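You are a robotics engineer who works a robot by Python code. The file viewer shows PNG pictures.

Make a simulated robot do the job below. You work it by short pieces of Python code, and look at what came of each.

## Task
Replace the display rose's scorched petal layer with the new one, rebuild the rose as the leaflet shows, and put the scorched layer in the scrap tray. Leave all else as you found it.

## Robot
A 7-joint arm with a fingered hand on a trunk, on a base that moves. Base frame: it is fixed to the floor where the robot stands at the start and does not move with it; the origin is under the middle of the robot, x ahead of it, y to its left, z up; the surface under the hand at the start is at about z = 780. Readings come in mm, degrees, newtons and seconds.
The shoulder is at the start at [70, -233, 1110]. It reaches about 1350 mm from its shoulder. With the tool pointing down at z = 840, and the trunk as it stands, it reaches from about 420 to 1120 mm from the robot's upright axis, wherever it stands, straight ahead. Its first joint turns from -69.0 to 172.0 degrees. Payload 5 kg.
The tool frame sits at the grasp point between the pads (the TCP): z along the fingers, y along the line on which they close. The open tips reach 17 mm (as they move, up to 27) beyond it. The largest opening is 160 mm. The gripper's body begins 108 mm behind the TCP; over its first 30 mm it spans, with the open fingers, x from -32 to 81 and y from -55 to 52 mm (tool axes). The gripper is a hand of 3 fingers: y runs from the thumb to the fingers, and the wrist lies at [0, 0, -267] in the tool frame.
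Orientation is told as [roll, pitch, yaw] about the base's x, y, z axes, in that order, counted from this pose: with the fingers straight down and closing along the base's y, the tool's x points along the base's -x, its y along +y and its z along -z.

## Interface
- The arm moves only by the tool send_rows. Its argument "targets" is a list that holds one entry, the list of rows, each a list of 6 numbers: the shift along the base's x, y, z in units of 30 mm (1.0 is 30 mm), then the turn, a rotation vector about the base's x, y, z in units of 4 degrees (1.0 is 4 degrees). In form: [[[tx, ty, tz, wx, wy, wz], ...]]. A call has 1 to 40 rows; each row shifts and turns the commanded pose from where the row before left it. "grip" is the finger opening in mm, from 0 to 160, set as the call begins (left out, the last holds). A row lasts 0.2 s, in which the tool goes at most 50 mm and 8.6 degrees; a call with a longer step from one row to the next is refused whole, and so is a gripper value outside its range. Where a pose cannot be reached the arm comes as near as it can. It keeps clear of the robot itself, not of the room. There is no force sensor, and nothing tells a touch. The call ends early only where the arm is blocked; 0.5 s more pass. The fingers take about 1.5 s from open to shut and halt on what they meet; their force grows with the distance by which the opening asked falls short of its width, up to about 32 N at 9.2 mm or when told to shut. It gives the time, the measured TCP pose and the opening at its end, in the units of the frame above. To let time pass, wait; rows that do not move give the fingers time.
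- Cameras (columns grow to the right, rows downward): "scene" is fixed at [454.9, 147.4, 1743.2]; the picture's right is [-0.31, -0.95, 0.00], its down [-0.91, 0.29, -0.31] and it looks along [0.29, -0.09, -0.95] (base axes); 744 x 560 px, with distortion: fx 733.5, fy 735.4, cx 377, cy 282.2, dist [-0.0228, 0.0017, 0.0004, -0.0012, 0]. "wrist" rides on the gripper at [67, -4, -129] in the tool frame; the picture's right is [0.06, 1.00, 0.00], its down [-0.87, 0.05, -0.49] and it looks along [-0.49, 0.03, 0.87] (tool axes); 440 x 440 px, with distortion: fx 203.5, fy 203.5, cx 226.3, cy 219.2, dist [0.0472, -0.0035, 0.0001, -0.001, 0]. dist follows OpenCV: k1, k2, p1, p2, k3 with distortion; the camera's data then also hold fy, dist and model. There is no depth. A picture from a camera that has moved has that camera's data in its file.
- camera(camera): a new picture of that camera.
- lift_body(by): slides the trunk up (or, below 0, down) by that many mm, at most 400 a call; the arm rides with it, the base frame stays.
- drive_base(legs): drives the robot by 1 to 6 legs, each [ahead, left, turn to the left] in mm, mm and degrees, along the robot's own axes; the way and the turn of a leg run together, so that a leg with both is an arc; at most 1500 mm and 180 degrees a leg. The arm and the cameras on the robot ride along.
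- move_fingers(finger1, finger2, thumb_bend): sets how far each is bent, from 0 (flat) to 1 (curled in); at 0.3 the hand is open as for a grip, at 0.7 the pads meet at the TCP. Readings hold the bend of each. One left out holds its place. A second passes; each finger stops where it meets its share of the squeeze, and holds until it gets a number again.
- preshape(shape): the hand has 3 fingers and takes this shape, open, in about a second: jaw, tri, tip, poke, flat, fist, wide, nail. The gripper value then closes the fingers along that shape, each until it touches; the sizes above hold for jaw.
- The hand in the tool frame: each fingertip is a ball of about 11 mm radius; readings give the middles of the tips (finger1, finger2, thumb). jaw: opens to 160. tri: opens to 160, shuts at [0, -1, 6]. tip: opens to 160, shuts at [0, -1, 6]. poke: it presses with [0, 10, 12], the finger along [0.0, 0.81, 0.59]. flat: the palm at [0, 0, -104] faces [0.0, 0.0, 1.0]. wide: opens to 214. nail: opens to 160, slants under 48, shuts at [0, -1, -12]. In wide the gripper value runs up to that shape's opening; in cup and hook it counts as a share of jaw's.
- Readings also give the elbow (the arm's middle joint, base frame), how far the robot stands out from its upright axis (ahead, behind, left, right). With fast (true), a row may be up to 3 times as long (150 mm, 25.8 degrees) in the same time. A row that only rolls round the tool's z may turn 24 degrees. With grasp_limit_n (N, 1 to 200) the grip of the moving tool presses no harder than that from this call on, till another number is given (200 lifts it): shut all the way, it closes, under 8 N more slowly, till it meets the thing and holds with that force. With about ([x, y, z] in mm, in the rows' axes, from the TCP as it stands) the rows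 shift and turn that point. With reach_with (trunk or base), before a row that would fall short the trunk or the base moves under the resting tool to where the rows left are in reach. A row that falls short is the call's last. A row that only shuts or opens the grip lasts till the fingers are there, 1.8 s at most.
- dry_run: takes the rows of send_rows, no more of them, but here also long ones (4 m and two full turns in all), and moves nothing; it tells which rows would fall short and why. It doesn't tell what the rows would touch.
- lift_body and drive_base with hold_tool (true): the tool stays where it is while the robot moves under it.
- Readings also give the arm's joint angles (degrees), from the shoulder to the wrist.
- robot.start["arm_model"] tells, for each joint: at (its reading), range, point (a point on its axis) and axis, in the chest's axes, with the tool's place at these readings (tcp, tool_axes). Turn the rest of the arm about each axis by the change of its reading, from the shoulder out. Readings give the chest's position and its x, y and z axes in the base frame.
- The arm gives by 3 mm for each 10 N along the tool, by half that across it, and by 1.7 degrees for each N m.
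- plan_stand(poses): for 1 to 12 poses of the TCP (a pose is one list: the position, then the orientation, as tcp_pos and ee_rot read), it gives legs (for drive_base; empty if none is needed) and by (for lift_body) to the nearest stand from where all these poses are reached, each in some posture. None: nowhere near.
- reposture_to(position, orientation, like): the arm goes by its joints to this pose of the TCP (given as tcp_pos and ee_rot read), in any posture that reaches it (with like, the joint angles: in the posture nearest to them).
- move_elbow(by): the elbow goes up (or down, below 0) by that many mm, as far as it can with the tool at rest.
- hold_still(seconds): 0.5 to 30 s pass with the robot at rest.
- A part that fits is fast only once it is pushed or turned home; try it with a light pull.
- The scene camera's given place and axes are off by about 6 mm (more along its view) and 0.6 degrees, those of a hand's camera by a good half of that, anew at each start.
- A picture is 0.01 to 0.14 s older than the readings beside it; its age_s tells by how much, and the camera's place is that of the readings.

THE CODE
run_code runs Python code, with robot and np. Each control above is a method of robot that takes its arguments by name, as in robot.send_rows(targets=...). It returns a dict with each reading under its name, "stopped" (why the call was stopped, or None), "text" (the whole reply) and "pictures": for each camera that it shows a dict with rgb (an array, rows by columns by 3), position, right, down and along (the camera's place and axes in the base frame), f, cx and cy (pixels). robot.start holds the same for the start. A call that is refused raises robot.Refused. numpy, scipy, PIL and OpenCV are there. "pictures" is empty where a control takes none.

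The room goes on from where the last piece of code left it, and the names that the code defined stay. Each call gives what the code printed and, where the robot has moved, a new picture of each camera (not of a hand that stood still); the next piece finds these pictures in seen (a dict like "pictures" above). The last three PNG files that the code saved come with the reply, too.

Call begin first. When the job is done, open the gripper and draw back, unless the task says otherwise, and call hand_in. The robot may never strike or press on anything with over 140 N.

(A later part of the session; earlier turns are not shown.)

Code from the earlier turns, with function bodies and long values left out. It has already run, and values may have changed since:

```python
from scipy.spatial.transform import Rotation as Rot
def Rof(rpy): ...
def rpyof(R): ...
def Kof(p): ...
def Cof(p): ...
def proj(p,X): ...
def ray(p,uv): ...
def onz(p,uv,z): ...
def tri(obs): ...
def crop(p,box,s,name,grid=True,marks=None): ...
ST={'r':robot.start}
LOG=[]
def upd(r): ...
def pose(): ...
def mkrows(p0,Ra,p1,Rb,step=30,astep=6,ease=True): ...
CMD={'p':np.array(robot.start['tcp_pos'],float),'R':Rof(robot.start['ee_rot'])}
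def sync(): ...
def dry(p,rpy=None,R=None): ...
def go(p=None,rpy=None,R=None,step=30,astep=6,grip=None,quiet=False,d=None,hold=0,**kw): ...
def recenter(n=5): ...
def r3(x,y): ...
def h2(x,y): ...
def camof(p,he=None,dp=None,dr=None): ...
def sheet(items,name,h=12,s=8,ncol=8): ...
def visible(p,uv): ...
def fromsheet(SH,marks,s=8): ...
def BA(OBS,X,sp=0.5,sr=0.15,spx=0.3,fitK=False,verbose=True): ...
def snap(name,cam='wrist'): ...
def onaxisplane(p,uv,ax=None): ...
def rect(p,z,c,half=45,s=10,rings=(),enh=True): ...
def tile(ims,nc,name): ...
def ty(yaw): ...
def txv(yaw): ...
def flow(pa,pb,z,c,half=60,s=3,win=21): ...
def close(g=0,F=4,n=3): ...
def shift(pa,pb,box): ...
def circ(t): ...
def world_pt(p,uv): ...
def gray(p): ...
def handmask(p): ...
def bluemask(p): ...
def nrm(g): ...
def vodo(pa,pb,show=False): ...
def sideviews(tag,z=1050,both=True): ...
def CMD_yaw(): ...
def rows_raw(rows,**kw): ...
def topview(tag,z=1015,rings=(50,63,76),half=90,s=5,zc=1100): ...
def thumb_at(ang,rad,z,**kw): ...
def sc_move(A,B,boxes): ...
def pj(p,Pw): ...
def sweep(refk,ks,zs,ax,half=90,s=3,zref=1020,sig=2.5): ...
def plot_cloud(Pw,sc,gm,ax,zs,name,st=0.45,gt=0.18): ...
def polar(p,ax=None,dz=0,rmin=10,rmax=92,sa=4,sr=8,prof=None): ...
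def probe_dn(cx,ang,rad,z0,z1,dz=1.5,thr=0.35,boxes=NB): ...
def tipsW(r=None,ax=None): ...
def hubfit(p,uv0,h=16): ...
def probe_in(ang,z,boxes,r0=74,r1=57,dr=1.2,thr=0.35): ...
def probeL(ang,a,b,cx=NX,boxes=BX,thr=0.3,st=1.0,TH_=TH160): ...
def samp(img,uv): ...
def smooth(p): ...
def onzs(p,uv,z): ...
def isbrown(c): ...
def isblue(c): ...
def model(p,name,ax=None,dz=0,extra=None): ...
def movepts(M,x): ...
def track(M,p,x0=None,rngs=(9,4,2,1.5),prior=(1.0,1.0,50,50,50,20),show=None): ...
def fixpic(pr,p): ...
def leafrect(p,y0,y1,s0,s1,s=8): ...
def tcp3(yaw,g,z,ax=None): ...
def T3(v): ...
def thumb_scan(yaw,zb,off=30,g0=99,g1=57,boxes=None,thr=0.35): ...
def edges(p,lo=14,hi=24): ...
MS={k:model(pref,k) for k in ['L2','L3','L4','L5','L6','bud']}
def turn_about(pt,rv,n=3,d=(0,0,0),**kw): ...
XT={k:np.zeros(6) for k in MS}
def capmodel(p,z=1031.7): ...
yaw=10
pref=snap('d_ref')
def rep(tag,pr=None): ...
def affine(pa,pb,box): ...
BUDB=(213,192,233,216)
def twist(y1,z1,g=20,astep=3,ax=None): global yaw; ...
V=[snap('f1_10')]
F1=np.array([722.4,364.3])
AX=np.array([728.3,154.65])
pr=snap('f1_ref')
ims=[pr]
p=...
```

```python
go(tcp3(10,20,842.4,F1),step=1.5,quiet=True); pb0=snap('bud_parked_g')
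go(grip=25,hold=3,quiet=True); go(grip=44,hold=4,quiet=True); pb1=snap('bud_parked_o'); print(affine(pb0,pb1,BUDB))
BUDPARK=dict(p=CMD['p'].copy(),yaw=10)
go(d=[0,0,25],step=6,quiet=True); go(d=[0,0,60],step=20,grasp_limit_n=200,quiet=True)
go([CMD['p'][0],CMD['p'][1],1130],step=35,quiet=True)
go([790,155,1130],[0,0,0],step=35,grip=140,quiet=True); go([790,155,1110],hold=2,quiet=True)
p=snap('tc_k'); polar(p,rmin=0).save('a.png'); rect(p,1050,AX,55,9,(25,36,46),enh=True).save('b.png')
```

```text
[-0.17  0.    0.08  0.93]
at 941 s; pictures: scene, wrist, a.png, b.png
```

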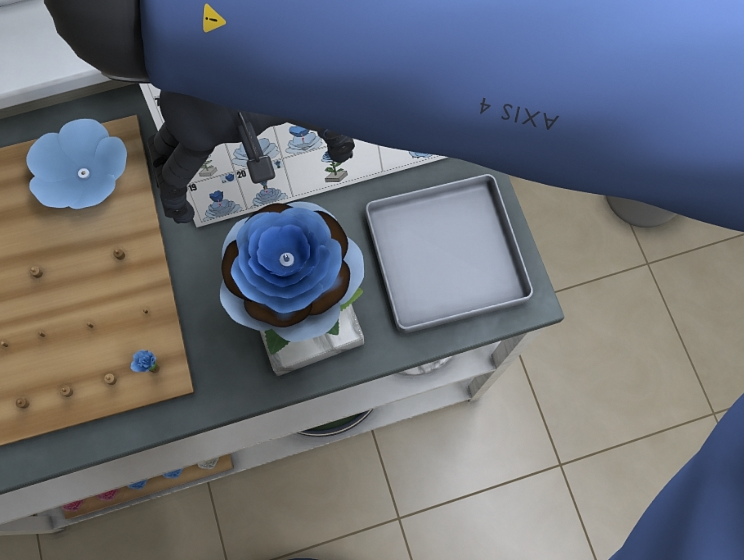

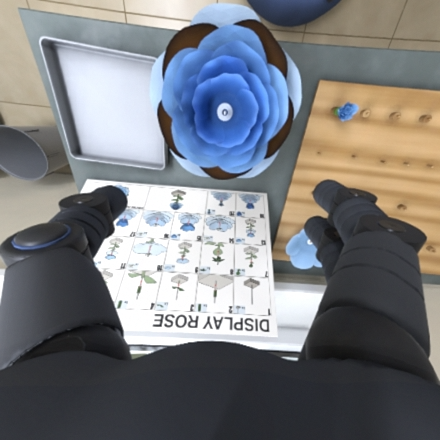

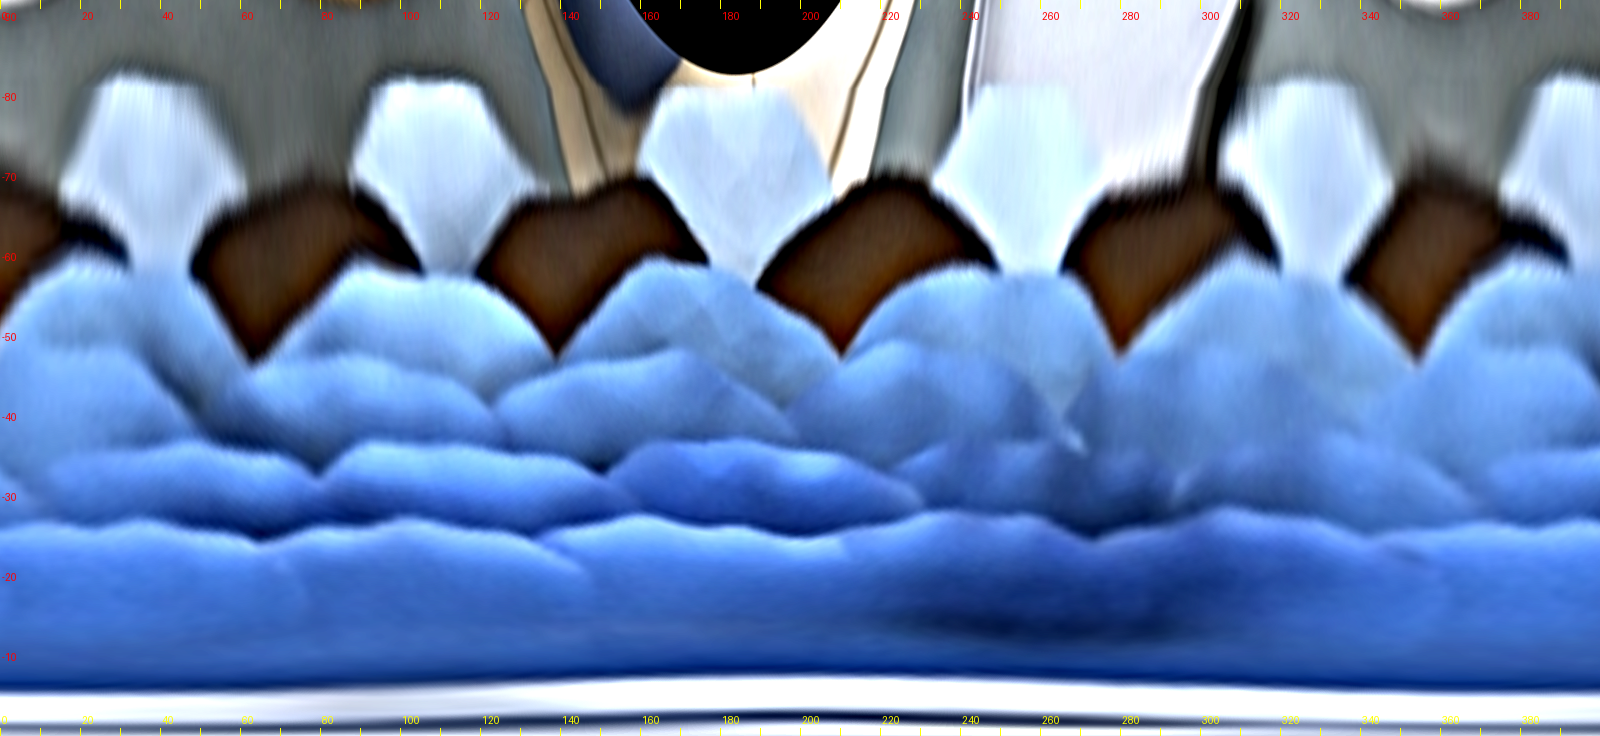

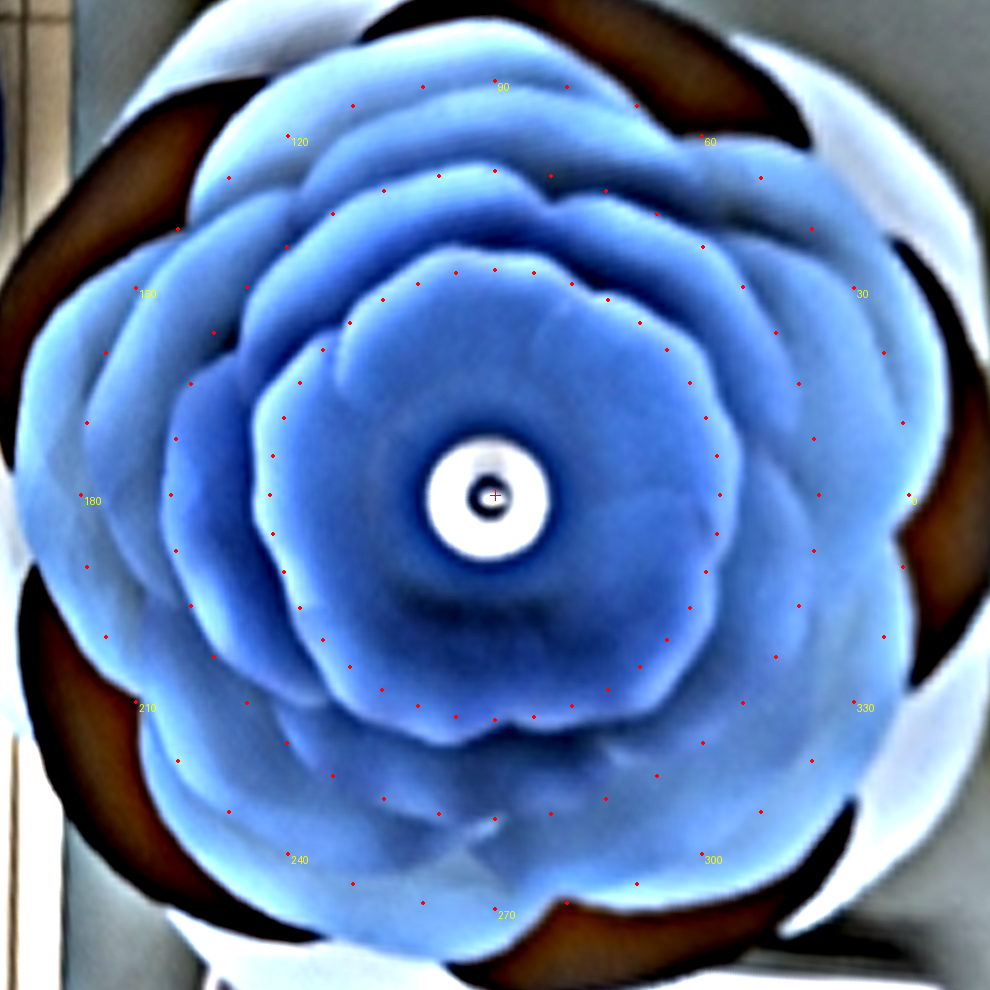

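```python
def rep(tag,keys=('L3','L4','L6'),show=True):
    p=snap(tag); r=ST['r']; q,e=fixpic(pref,p); Rz=Rot.from_euler('z',-yaw,degrees=True); out=[]
    for k in keys:
        x,a_,b_,m=track(MS[k],q,XT[k],rngs=(5,2.5,1.5),prior=(1,1,50,50,50,20)); XT[k]=x
        out.append('%s d%s t%s %d%%'%(k,Rz.apply(x[:3]).round(1),Rz.apply(x[3:]).round(1),100*a_/b_))
    if show: print(tag,'z %.1f'%CMD['p'][2],'op',r['opening'],'vo',Rz.apply(e[:3]).round(1),'r',tipsW()[:,1].round(1),'|',' | '.join(out))
    return p
np.set_printoptions(precision=1,suppress=True,linewidth=250)
yaw=-27; c=AX-2.0*ty(yaw)
go([c[0],c[1],1095],[0,0,yaw],grip=119,hold=3,quiet=True)
go([c[0],c[1],1045],step=12,quiet=True); go([c[0],c[1],1034],step=4,hold=1,quiet=True)
pref=snap('s_ref')
def model3(p):
    # layer 3's outer edge: blue inside, brown or pale outside
    return model(p,'L3',extra=lambda uv,ci,co: isbrown(co)|(co.sum(-1)>ci.sum(-1)+60)|(co.max(-1)<60))
MS={k:model(pref,k) for k in ['L2','L4','L5','L6']}; MS['L3']=model3(pref); XT={k:np.zeros(6) for k in MS}
go([c[0],c[1],1029.5],step=2,hold=1,quiet=True); rep('s_dn',('L2','L3','L4'))
ims=[crop(pref,(110,80,330,300),4,None,marks=MS['L3']['uv'][::2])]
for g in [114,110,106,102,98]:
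    r=go(grip=g,grasp_limit_n=1.5,hold=4,quiet=True); p=rep('s%d'%g,('L2','L3','L4'))
    if r['opening']>g+1.8 or np.abs(XT['L3'][3:5]).max()>2: break
ims.append(crop(p,(110,80,330,300),4,None)); tile(ims,2,'a.png')
```

```text
s_dn z 1029.5 op 117.8 vo [-0.1 -0.4  0.6] r [69.8 69.8 72.6] | L2 d[ 0.1 -0.1 -0.3] t[-0.4  0.3  0. ] 99% | L3 d[0.5 0.1 0.1] t[ 0.1 -0.4  0.1] 94% | L4 d[0.3 0.  0. ] t[ 0.  -0.1  0. ] 87%
s114 z 1029.5 op 117.5 vo [-0.2 -0.4 -0. ] r [69.8 68.7 70.6] | L2 d[ 0.   0.  -0.3] t[-0.3  0.1  0. ] 99% | L3 d[0.4 0.2 0. ] t[ 0.2 -0.5  0.1] 93% | L4 d[ 0.2  0.2 -0.1] t[ 0.1 -0.1 -0. ] 87%
at 948 s; pictures: scene, wrist, a.png
```

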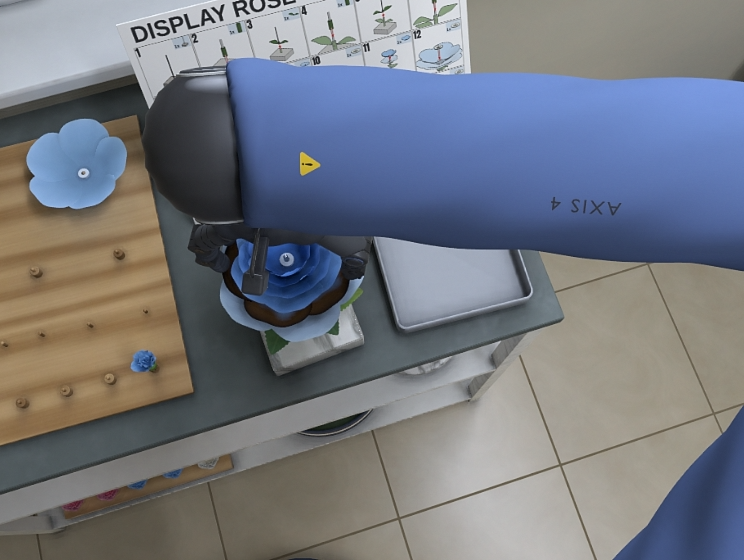

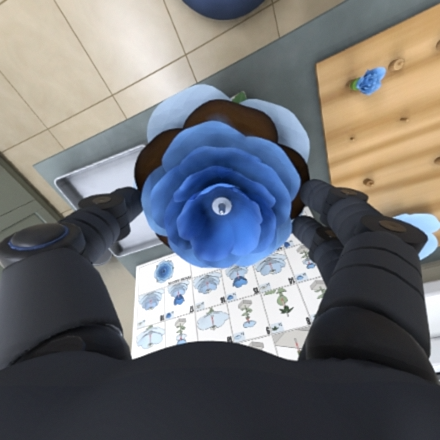

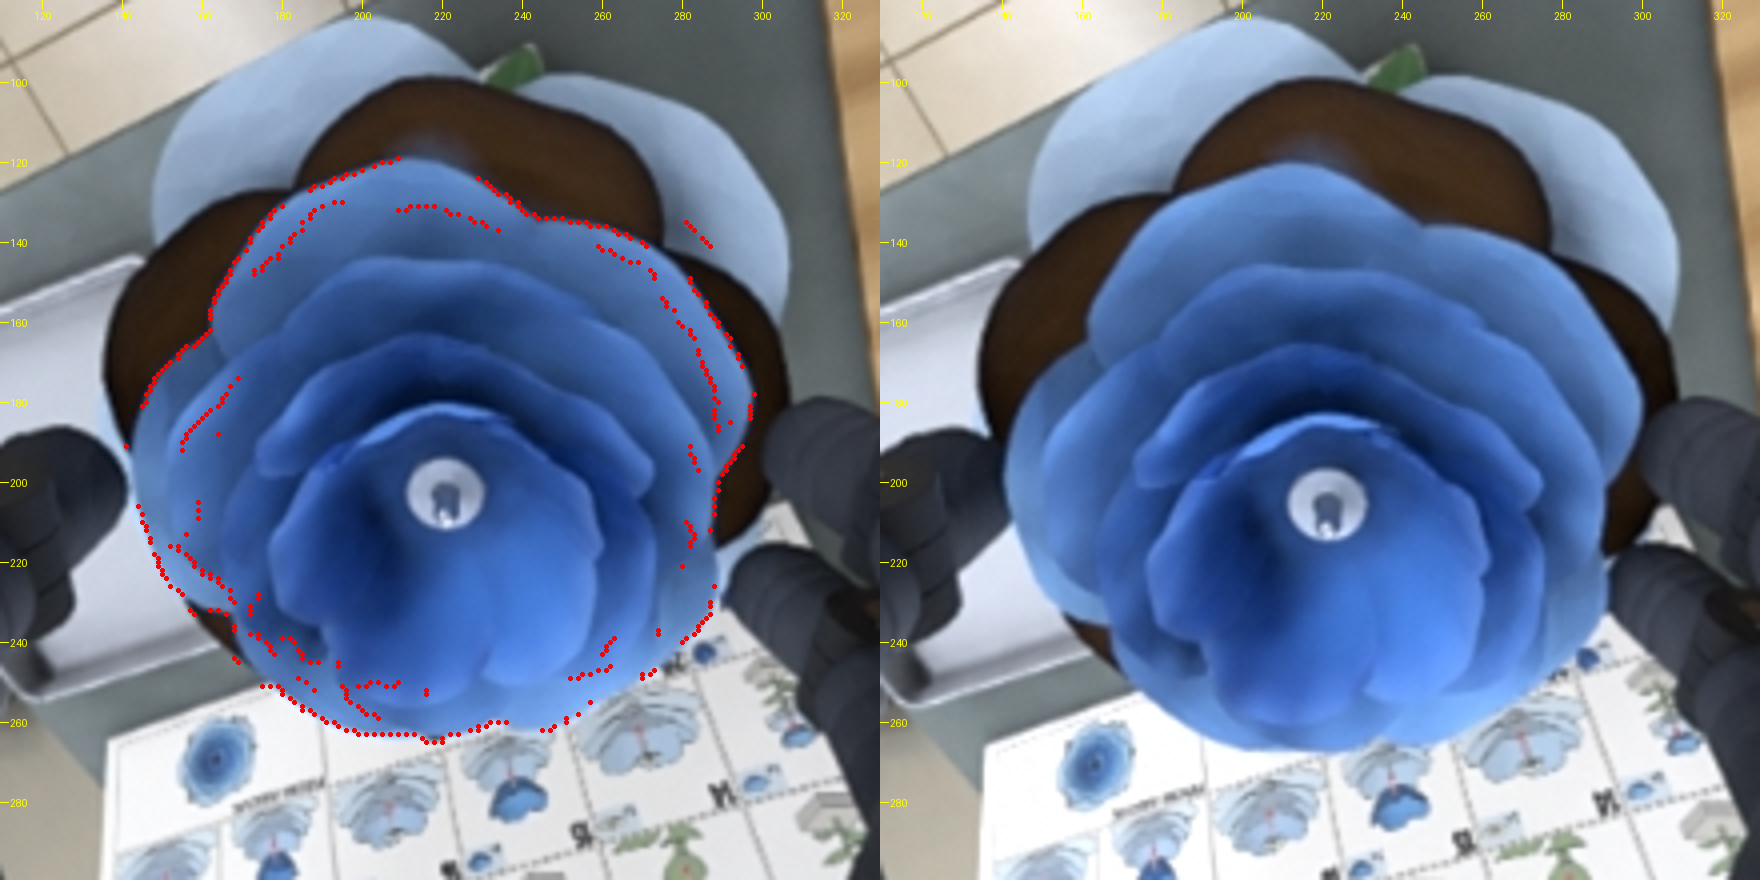

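```python
for g in [112,108,104,100,96]:
    r=go(grip=g,grasp_limit_n=2,hold=6,quiet=True); p=rep('s%d'%g,('L2','L3','L4'))
    if r['opening']>g+2.5 or np.abs(XT['L3'][3:5]).max()>1.5: break
crop(p,(110,80,330,300),4,'a.png')
```

```text
s112 z 1029.5 op 111.4 vo [-0.1 -0.5  0. ] r [66.7 67.5 70.1] | L2 d[ 0.1 -0.  -0.3] t[-0.3  0.2  0.3] 97% | L3 d[0.6 0.2 0. ] t[-0.  -0.5  0.3] 93% | L4 d[0.3 0.2 0. ] t[-0.  -0.   0.2] 87%
s108 z 1029.5 op 107.6 vo [-0.1 -0.4 -0. ] r [64.2 64.  67.6] | L2 d[ 0.1 -0.1 -0.1] t[-0.9 -0.1  1.3] 97% | L3 d[0.2 0.5 0.2] t[-0.9 -0.4  1.5] 91% | L4 d[0.  0.6 0.1] t[-0.7 -0.2  1.4] 84%
s104 z 1029.5 op 103.1 vo [-0.1 -0.4 -0.1] r [61.7 62.4 66.6] | L2 d[ 0.2 -0.2  0. ] t[-0.2 -0.1  1.4] 96% | L3 d[0.5 0.3 0.5] t[-1.3 -0.8  1.7] 88% | L4 d[0.2 0.3 0.4] t[-1.3 -0.6  1.6] 83%
s100 z 1029.5 op 103.5 vo [-0.1 -0.5 -0. ] r [61.7 62.4 66.7] | L2 d[-0. -0.  0.] t[-0.5 -0.2  1.4] 96% | L3 d[0.3 0.5 0.4] t[-1.1 -0.5  1.7] 90% | L4 d[0.  0.5 0.4] t[-1.1 -0.2  1.6] 83%
at 954 s; pictures: scene, wrist, a.png
```

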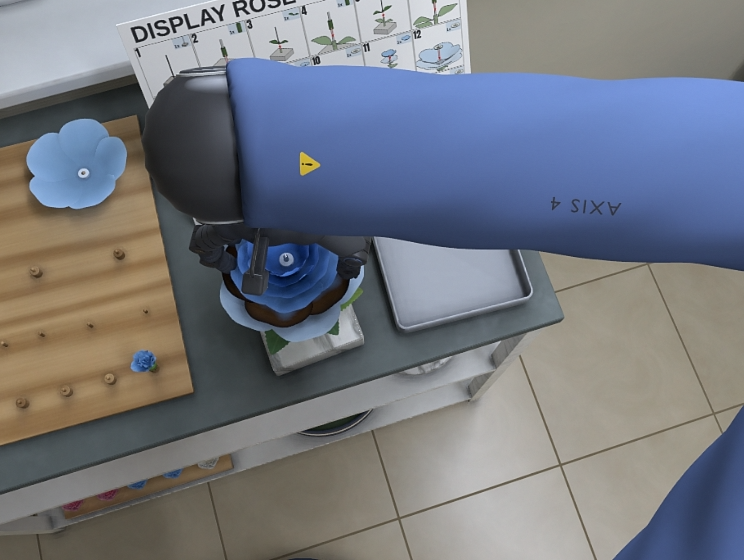

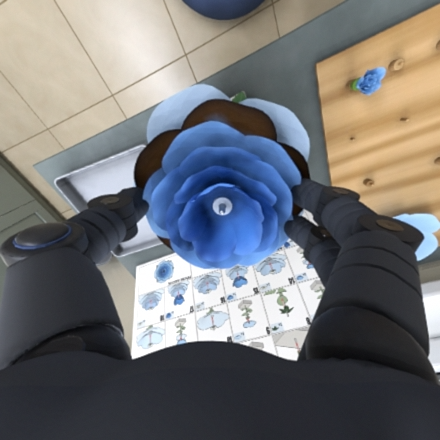

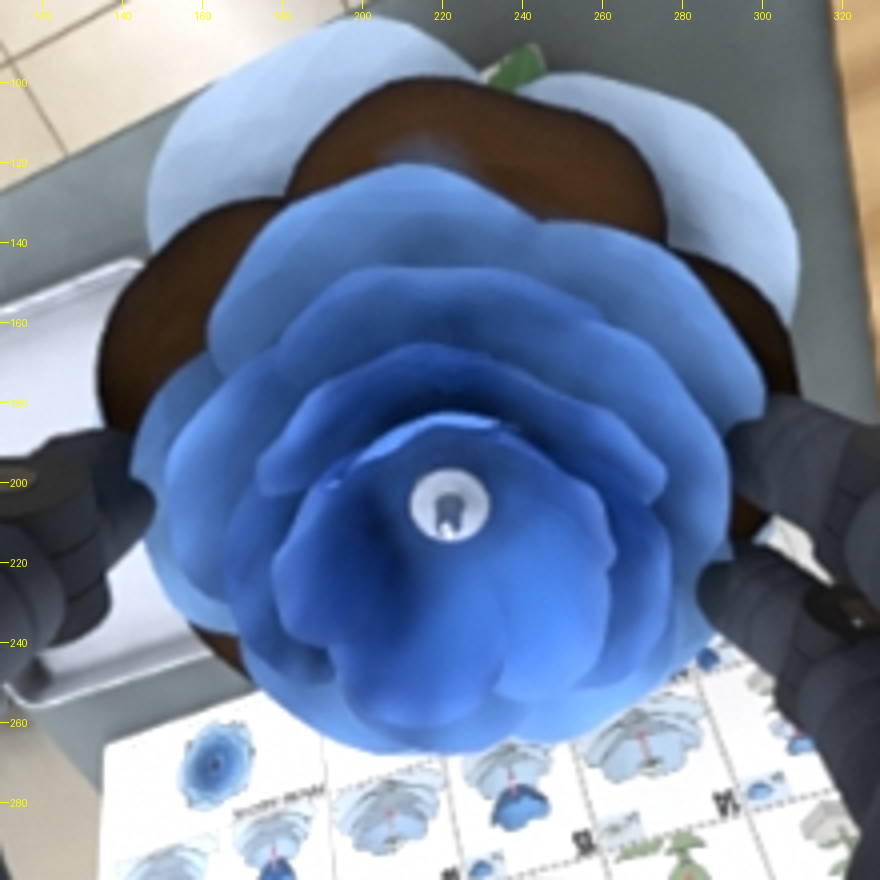

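```python
go(grip=99,grasp_limit_n=2.8,hold=5,quiet=True); rep('s_g',('L2','L3','L4','L6'))
for dz in [1.5,1.5,2]:
    go(d=[0,0,dz],step=0.8,quiet=True)
    for k in ('L3','L4','L5','L6'): XT[k][2]+=dz
    p=rep('s_l',('L2','L3','L4','L6'))
crop(p,(110,80,330,300),4,'a.png')
```

```text
s_g z 1029.5 op 104.6 vo [-0.2 -0.5  0.1] r [62.  62.4 66.7] | L2 d[ 0.  -0.3 -0.1] t[-1.  -0.2  1.4] 97% | L3 d[0.4 0.4 0.3] t[-1.5 -0.6  1.8] 89% | L4 d[0.1 0.4 0.3] t[-1.6 -0.4  1.7] 83% | L6 d[-0.1  0.7  0.2] t[-1.4 -0.5  1.9] 96%
s_l z 1031.0 op 104.6 vo [-0.2 -0.2  0.3] r [62.  63.3 66.7] | L2 d[-0.1 -0.2  0.1] t[-0.4 -0.2  1.5] 96% | L3 d[0.4 0.5 1.9] t[-1.5 -0.7  1.8] 88% | L4 d[0.1 0.5 1.8] t[-1.6 -0.5  1.7] 81% | L6 d[-0.1  0.8  1.7] t[-1.3 -0.4  2.2] 95%
s_l z 1032.5 op 104.6 vo [-0.9 -0.8 -0.2] r [62.  63.3 66.7] | L2 d[-0.2 -0.4  0.2] t[-0.1 -0.2  1.5] 96% | L3 d[-0.3  0.   2.8] t[-1.5 -0.8  1.8] 88% | L4 d[-0.5  0.   2.7] t[-1.6 -0.7  1.7] 80% | L6 d[-0.8  0.4  2.8] t[-1.1 -0.7  2. ] 94%
s_l z 1034.5 op 104.8 vo [-0.6 -1.1  0.3] r [62.  63.3 66.7] | L2 d[ 0.  -0.4  0.2] t[-0.2 -0.3  1.6] 96% | L3 d[-0.   0.   5.3] t[-1.3 -0.6  1.8] 86% | L4 d[-0.2 -0.   5.2] t[-1.6 -0.7  1.7] 80% | L6 d[-0.6  0.3  5.3] t[-1.2 -0.4  2.1] 96%
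at 958 s; pictures: scene, wrist, a.png
```

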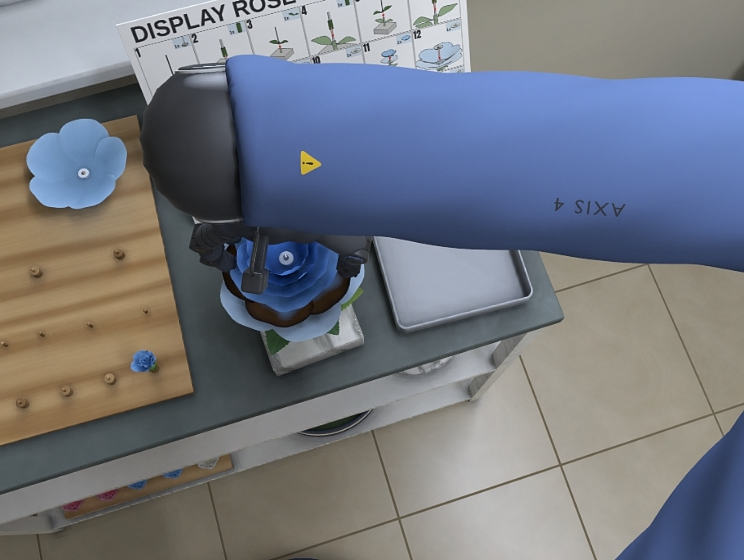

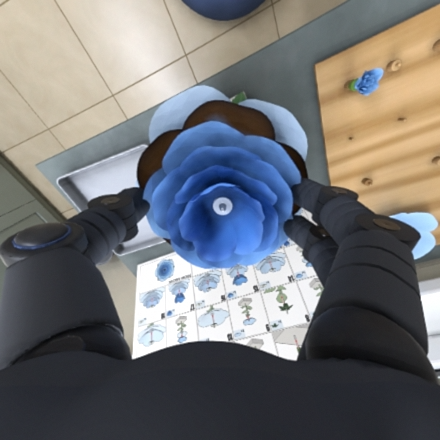

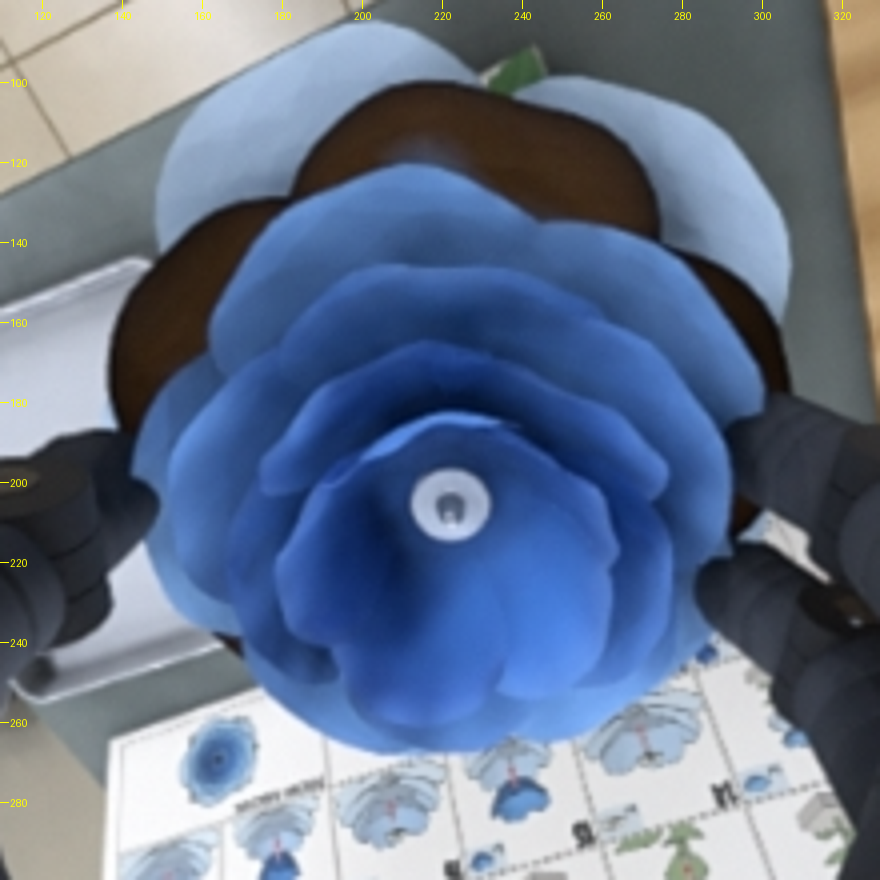

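```python
Rz=Rot.from_euler('z',yaw,degrees=True)
turn_about(np.r_[AX,1000],Rz.apply([1.3,0.6,0]),3,d=Rz.apply([0.2,0.3,0])); p=rep('s_lev',('L3','L4','L5','L6')); pst=p
def inhand(pa,pb):
    return {k:shift(pa,pb,b)[:2].round(1).tolist() for k,b in dict(hub=(208,193,236,218),L6=(195,178,250,192),L5=(185,160,260,178),L4=(185,140,265,156),L3=(170,116,290,140)).items()}
for dz in [8,8]:
    go(d=[0,0,dz],step=1.5,quiet=True)
    for k in ('L3','L4','L5','L6'): XT[k][2]+=dz
    p=rep('s_l',('L2','L3','L4','L5','L6')); print('   ',inhand(pst,p))
crop(p,(110,80,330,300),4,'a.png')
```

```text
s_lev z 1034.4 op 104.8 vo [-0.2 -1.1  0.5] r [61.6 63.1 67.1] | L3 d[0.3 0.3 5.7] t[-0.1  0.2  2. ] 85% | L4 d[0.2 0.3 5.7] t[-0.3  0.3  1.8] 79% | L5 d[0.4 0.1 5.5] t[-0.2  0.2  1.9] 89% | L6 d[0.3 0.  5.5] t[-0.4  0.   2. ] 94%
s_l z 1042.4 op 104.7 vo [-0.2 -0.8  0.6] r [61.6 63.1 67.1] | L2 d[ 0.3 -0.2  0.7] t[ 0.2 -0.7  1.5] 95% | L3 d[ 0.3  0.4 13.7] t[-0.4  0.3  1.9] 83% | L4 d[ 0.1  0.4 13.7] t[-0.3  0.4  1.9] 78% | L5 d[ 0.4  0.3 13.4] t[-0.2  0.3  1.9] 89% | L6 d[ 0.2  0.1 13.4] t[-0.4 -0.   2. ] 95%
    {'hub': [-0.3, -0.1], 'L6': [-0.4, -0.2], 'L5': [-0.2, 0.1], 'L4': [-0.5, 0.1], 'L3': [-0.6, 0.0]}
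s_l z 1050.4 op 104.5 vo [-0.3 -0.9  0.3] r [61.6 63.1 67.1] | L2 d[0.3 0.1 1.5] t[ 0.5 -1.4  1.4] 94% | L3 d[ 0.1  0.5 21.4] t[-0.1  0.5  2. ] 80% | L4 d[-0.2  0.7 21.6] t[-0.1  0.8  1.7] 78% | L5 d[ 0.2  0.6 21.3] t[-0.   0.6  1.7] 89% | L6 d[-0.   0.5 21.3] t[-0.2  0.3  1.7] 92%
    {'hub': [0.2, -0.3], 'L6': [0.3, -0.0], 'L5': [0.4, 0.4], 'L4': [0.3, 0.4], 'L3': [-0.7, 0.0]}
at 962 s; pictures: scene, wrist, a.png
```

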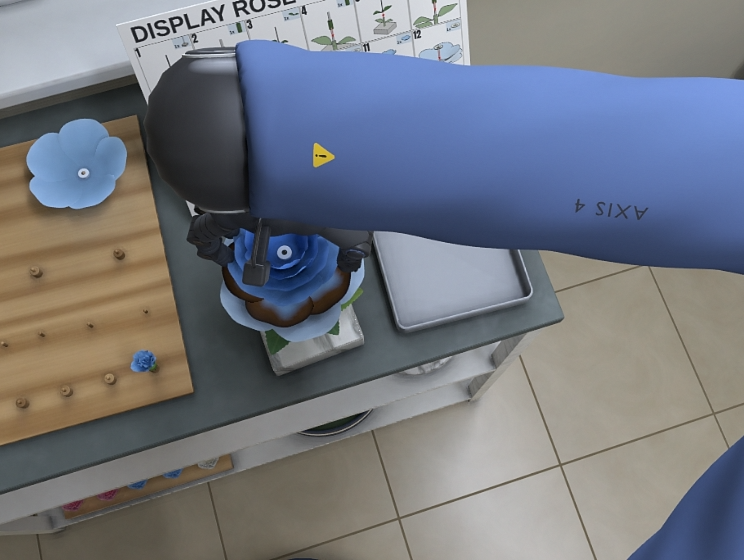

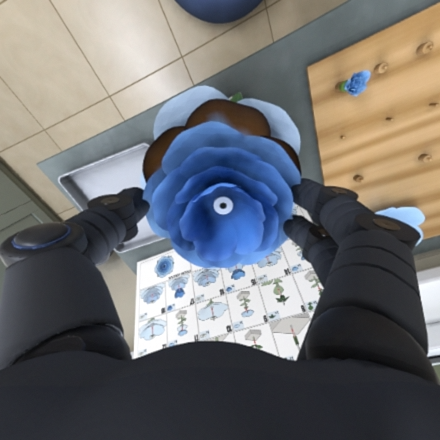

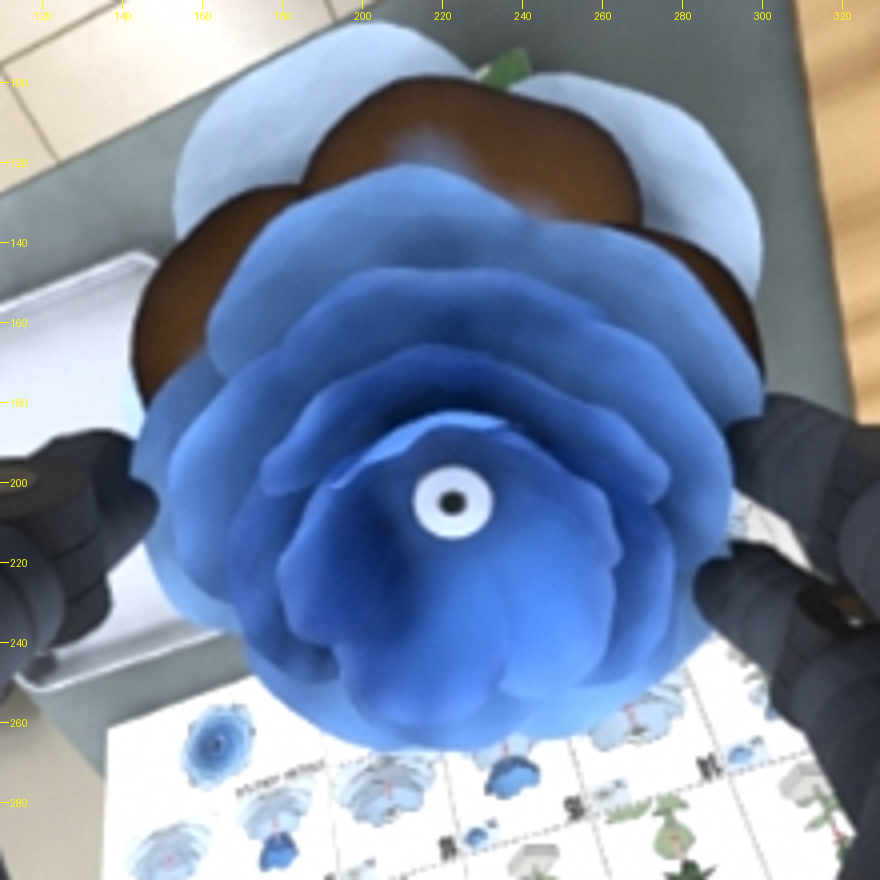

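```python
for dz in [15,15,15]:
    go(d=[0,0,dz],step=1.8,quiet=True)
    for k in ('L3','L4','L5','L6'): XT[k][2]+=dz
    p=rep('s_l',('L3','L4','L5','L6')); print('   ',inhand(pst,p))
pst2=snap('stack_off'); STK=dict(p=CMD['p'].copy(),R=CMD['R'].copy())
print(CMD['p'],rpyof(CMD['R']))
crop(p,(110,80,330,300),4,'a.png')
```

```text
s_l z 1065.4 op 104.5 vo [ 0.1 -1.2  0.6] r [61.6 63.1 67.1] | L3 d[ 0.5  0.  36.7] t[-0.3  0.5  2.1] 76% | L4 d[ 0.1  0.2 36.9] t[-0.2  1.1  1.7] 78% | L5 d[ 0.4  0.1 36.6] t[-0.1  1.1  1.6] 88% | L6 d[ 0.5  0.  36.5] t[-0.2  0.5  1.7] 93%
    {'hub': [0.1, -0.2], 'L6': [0.2, 0.2], 'L5': [0.4, 0.8], 'L4': [0.5, 0.7], 'L3': [-1.7, 0.1]}
s_l z 1080.4 op 104.5 vo [-0.9 -0.7  0.9] r [61.6 63.1 67.1] | L3 d[ 0.4  0.6 51.5] t[ 0.2 -0.8  2.1] 73% | L4 d[ 0.   0.6 51.8] t[-0.3 -0.8  1.7] 76% | L5 d[ 0.1  0.5 51.6] t[-0.2 -0.9  1.8] 87% | L6 d[-0.6  0.5 51.9] t[-0.3 -0.6  1.8] 94%
    {'hub': [0.0, -0.1], 'L6': [-0.1, -0.8], 'L5': [0.4, -1.0], 'L4': [0.2, -0.7], 'L3': [-3.1, 0.7]}
s_l z 1095.4 op 104.5 vo [-1.6 -1.6  2.3] r [61.6 63.1 67.1] | L3 d[-0.2 -0.2 67.7] t[ 0.1 -1.1  2.1] 71% | L4 d[-0.7 -0.2 68.2] t[-0.2 -0.8  1.8] 76% | L5 d[-0.6 -0.3 68. ] t[-0.2 -1.   1.7] 87% | L6 d[-1.2 -0.2 68.3] t[-0.  -0.7  1.9] 91%
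    {'hub': [0.0, -0.1], 'L6': [-0.0, -0.8], 'L5': [0.6, -1.0], 'L4': [0.3, -0.6], 'L3': [-4.3, 2.0]}
[ 727.7  152.2 1095.4] [  1.3   0.6 -27. ]
at 968 s; pictures: scene, wrist, a.png
```

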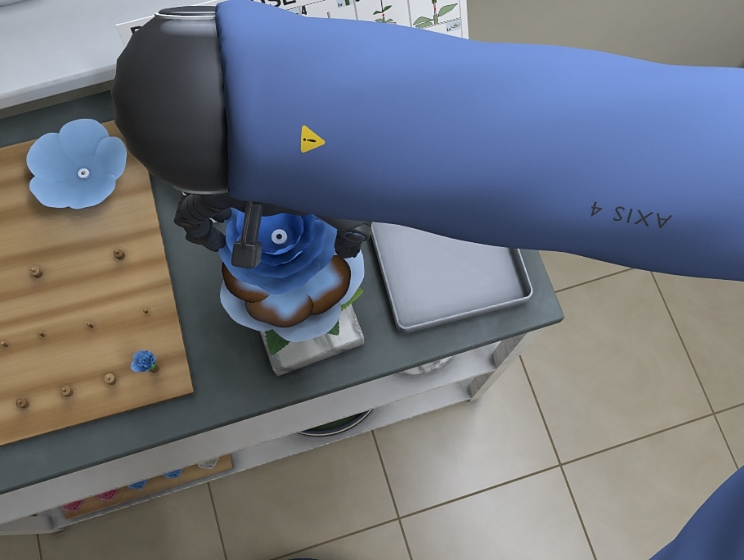

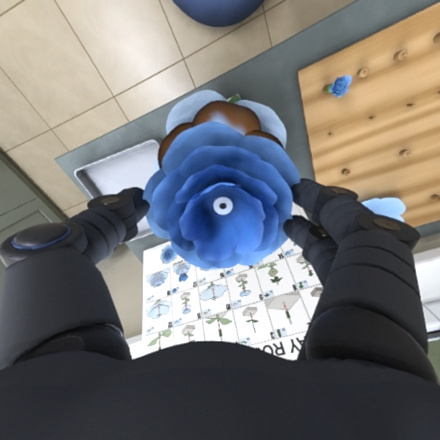

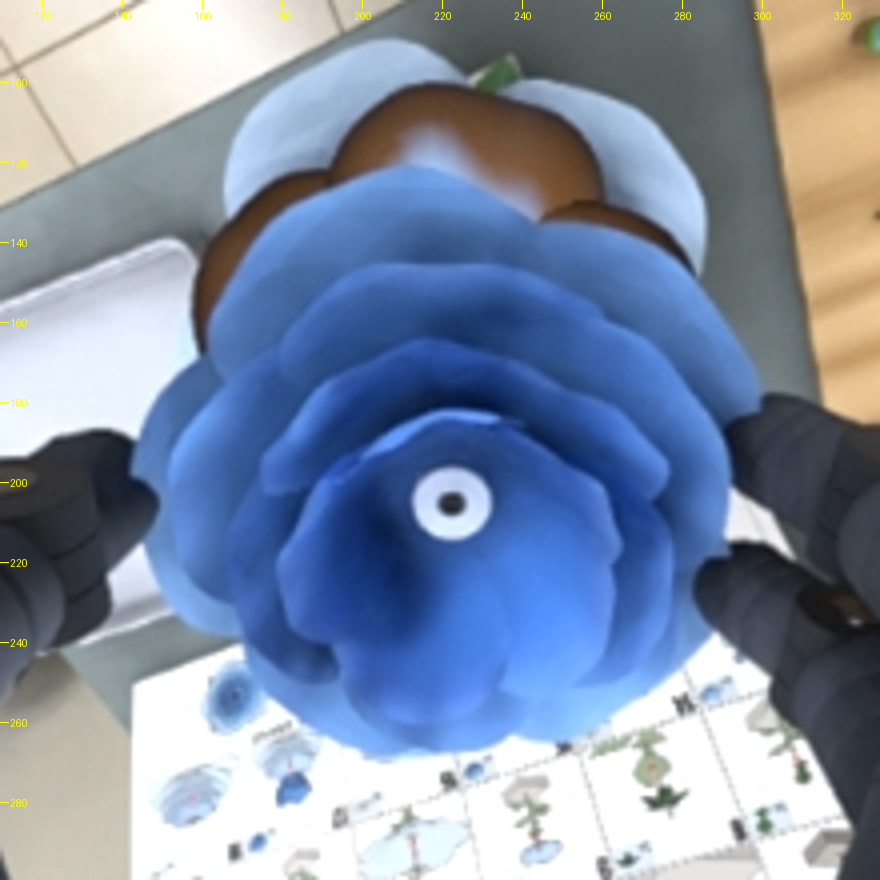

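```python
def glide(p=None,R=None,d=None,v=90,w=15,hold=1,nmin=3,**kw):
    """smooth move; v peak mm/s, w peak deg/s"""
    p0,R0=CMD['p'].copy(),CMD['R'].copy(); p=p0.copy() if p is None else np.array(p,float)
    if d is not None: p=p+np.array(d,float)
    R=R0 if R is None else R
    rv=Rot.from_matrix(R@R0.T).as_rotvec(degrees=True); L=np.linalg.norm(p-p0)
    n=int(max(nmin,np.ceil(L*1.57/v/0.2),np.ceil(np.linalg.norm(rv)*1.57/w/0.2),np.ceil(np.sqrt(L*4.93/200)/0.2)))
    n=min(n,40-hold); s=(1-np.cos(np.pi*np.arange(n+1)/n))/2; ds=np.diff(s)
    rows=[list((p-p0)*a/30)+list(rv*a/4) for a in ds]+[[0]*6]*hold
    r=rows_raw(rows,**kw); CMD['p'],CMD['R']=p,R; return r
HUBOFF=STK['p'][:2]-AX   # TCP minus hub axis, world, at this orientation
off=-80*txv(yaw)
glide(np.r_[AX+HUBOFF+off,1108]); pa=snap('sight_rod')
A3=np.array([914.8,589.9])
glide(np.r_[AX+HUBOFF+off,1135]); glide(np.r_[A3+HUBOFF+off,1135],v=110); glide(np.r_[A3+HUBOFF+off,1108-226],v=110); pb=snap('sight_A3'); print(inhand(pst2,pb),ST['r']['opening'])
ims=[]
for p,c,zs in ((pa,AX,(986,1010,1033)),(pb,A3,(787,800,807))):
    uv=proj(p,np.array([np.r_[c,z_] for z_ in zs])); u,v=uv[1].astype(int); ims.append(crop(p,(u-25,v-25,u+25,v+25),14,None,marks=uv)); print(uv)
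tile(ims,2,'a.png')
```

```text
{'hub': [0.1, 0.1], 'L6': [0.2, -0.3], 'L5': [0.3, -0.7], 'L4': [0.2, -0.5], 'L3': [-0.7, -1.3]} 104.5
[[226.   91.1]
 [226.7  89.6]
 [227.4  87.9]]
[[226.7  89.4]
 [227.2  88.5]
 [227.4  87.9]]
at 984 s; pictures: scene, wrist, a.png
```

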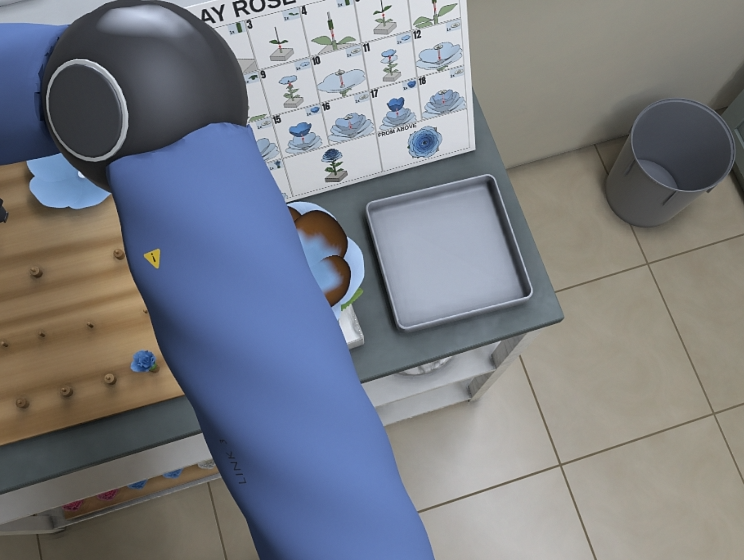

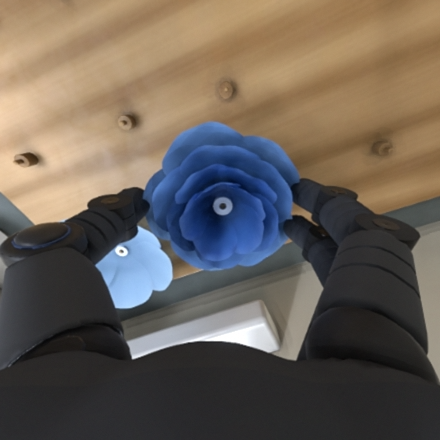

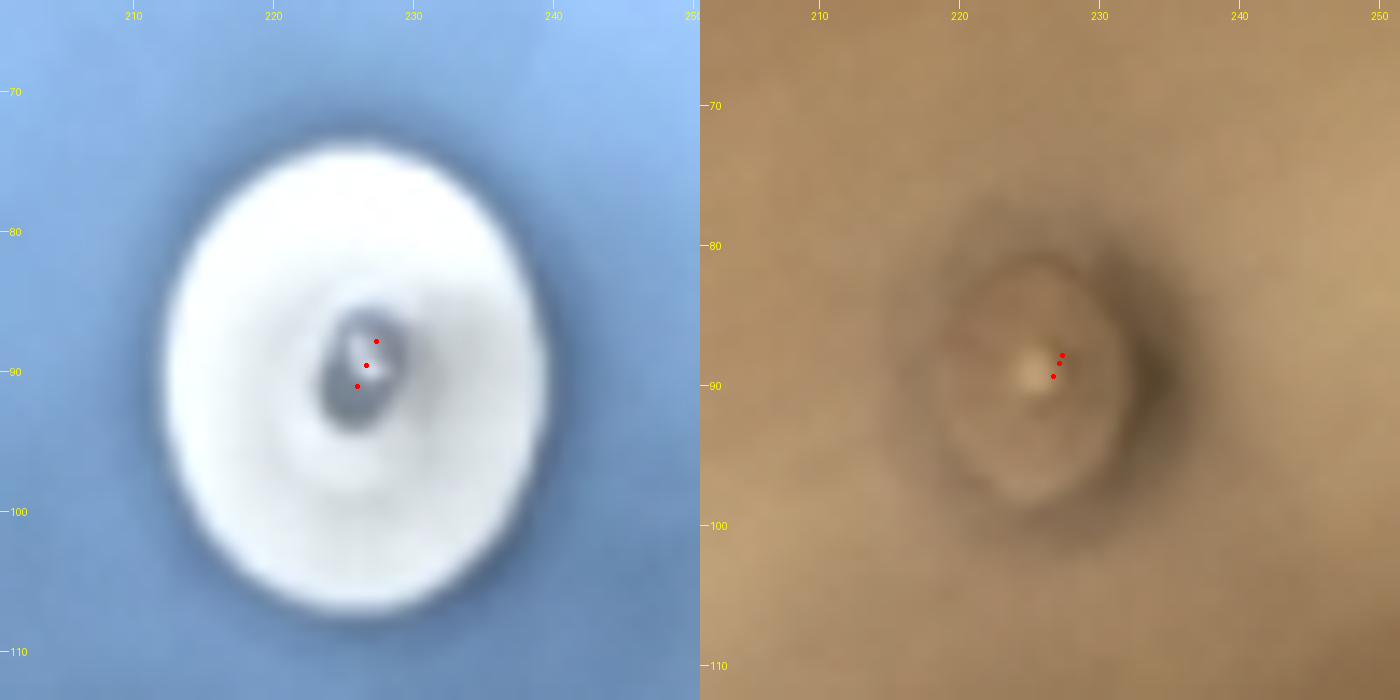

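```python
A3=A3-1.0*ty(yaw)-0.7*txv(yaw)
glide(np.r_[A3+HUBOFF,866]); glide(np.r_[A3+HUBOFF,857],v=20); pr=snap('a3_ref')
def relmodel(p,names,hubxy,dz):
    return {k:model(p,k,hubxy,dz) for k in names}
MH=relmodel(pr,['L4','L5','L6'],A3,857-1029.5); MH['L3']=model(pr,'L3',A3,857-1029.5,extra=lambda uv,ci,co: ~isblue(co))
def inhand3(pr,p,MH,keys=('L3','L4','L6')):
    q=dict(pr); q['rgb']=p['rgb']; Rz=Rot.from_euler('z',-yaw,degrees=True); out={}
    for k in keys:
        x=track(MH[k],q,None,rngs=(4,2,1.5))[0]; out[k]=np.r_[Rz.apply(x[:3]),Rz.apply(x[3:])]
    return out
for z in [853,851,849.5,848,846.5,845,844,843,842]:
    go(np.r_[A3+HUBOFF,z],step=0.8,quiet=True); p=snap('a3_%g'%z); e=vodo(pr,p)[0]; o=inhand3(pr,p,MH)
    print(z,ST['r']['opening'],e[:3],' '.join('%s%s'%kv for kv in o.items()))
    if o['L3'][2]>0.5 or o['L6'][2]>0.6 or np.abs(o['L3'][3:5]).max()>1.5 or e[2]>1.3: break
crop(p,(110,80,330,300),4,'a.png')
```

```text
853 104.5 [ 0.3 -0.3  2.1] L3[ 0.1  0.  -0.1  0.  -0.2  0. ] L4[ 0.2  0.  -0.1  0.  -0.2  0.1] L6[-0.1 -0.   0.1 -0.1  0.   0. ]
at 988 s; pictures: scene, wrist, a.png
```

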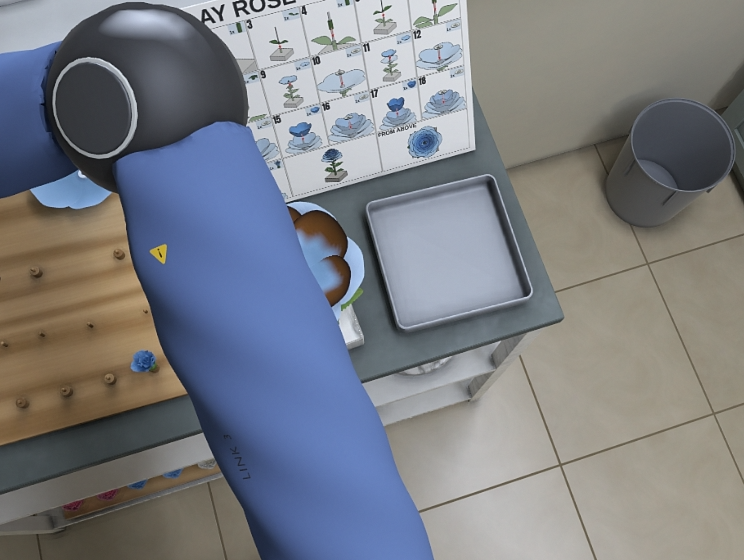

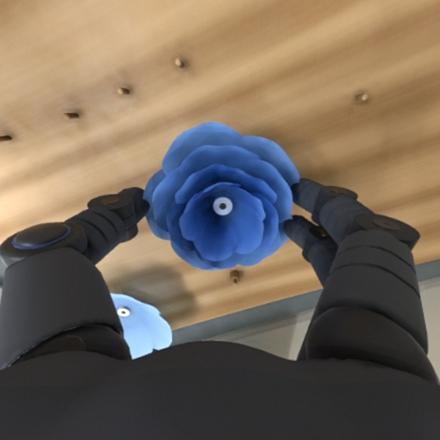

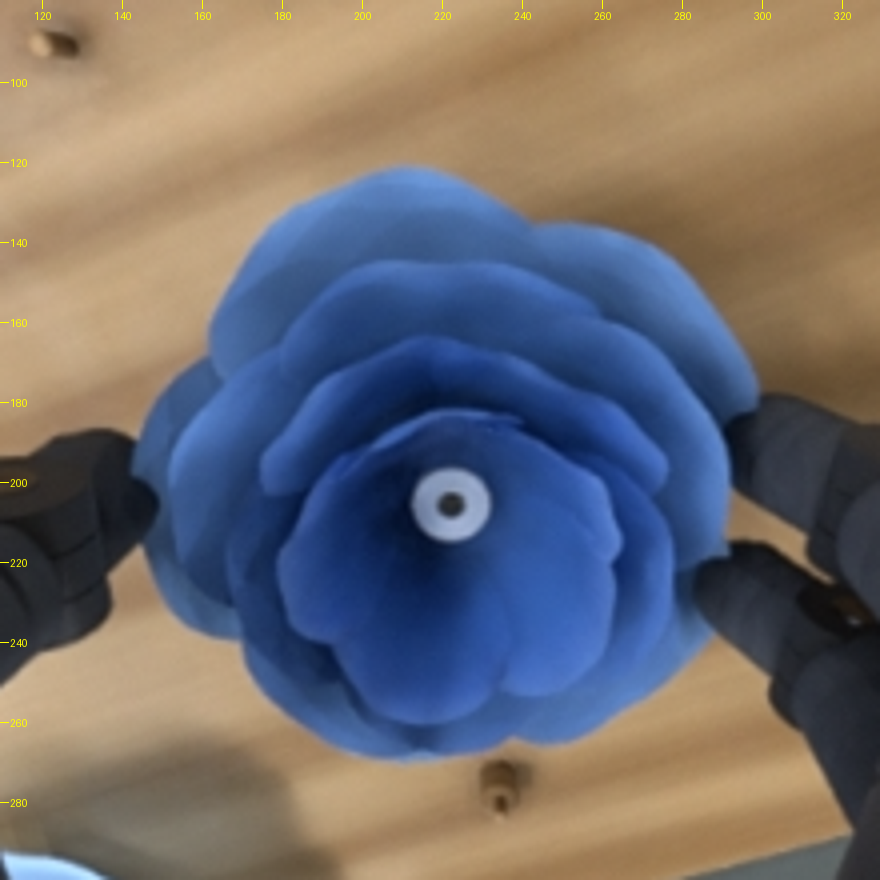

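```python
print('readings',pr['tcp']-pr['cp'],p['tcp']-p['cp'],vodo(pr,p))
for z in [855,853,851.5]:
    go(np.r_[A3+HUBOFF,z],step=0.8,quiet=True); p=snap('a3b_%g'%z); v_=vodo(pr,p); o=inhand3(pr,p,MH)
    print(z,LOG[-1][2],v_[0],v_[2],' '.join('%s%s'%kv for kv in o.items()))
```

```text
readings [0.1 2.6 4.5] [-0.3  1.6  4.7] (array([ 0.3, -0.3,  2.1,  0.7,  0.2, -0.1]), np.float64(0.21354839319198504), 60)
855 [0.5 2.3 4.1] [ 0.3 -0.3  0.6  0.4  0.  -0. ] 59 L3[ 0.1  0.  -0.1  0.  -0.2  0. ] L4[ 0.2  0.  -0.1  0.  -0.2  0. ] L6[-0.  -0.   0.  -0.1  0.   0. ]
853 [-0.   2.3  2.3] [-0.3  0.5  0.2 -0.1  0.   0. ] 59 L3[ 0.1  0.  -0.1  0.  -0.2  0. ] L4[ 0.2  0.  -0.1  0.1 -0.2  0.1] L6[-0.  -0.   0.1 -0.2  0.   0. ]
851.5 [0.4 1.1 3.3] [-0.1  0.2  0.1 -0.   0.2  0. ] 60 L3[ 0.2  0.  -0.1  0.  -0.3  0. ] L4[ 0.2  0.  -0.2  0.1 -0.3  0.1] L6[-0.  -0.   0.  -0.2  0.  -0. ]
at 991 s; pictures: scene, wrist
```

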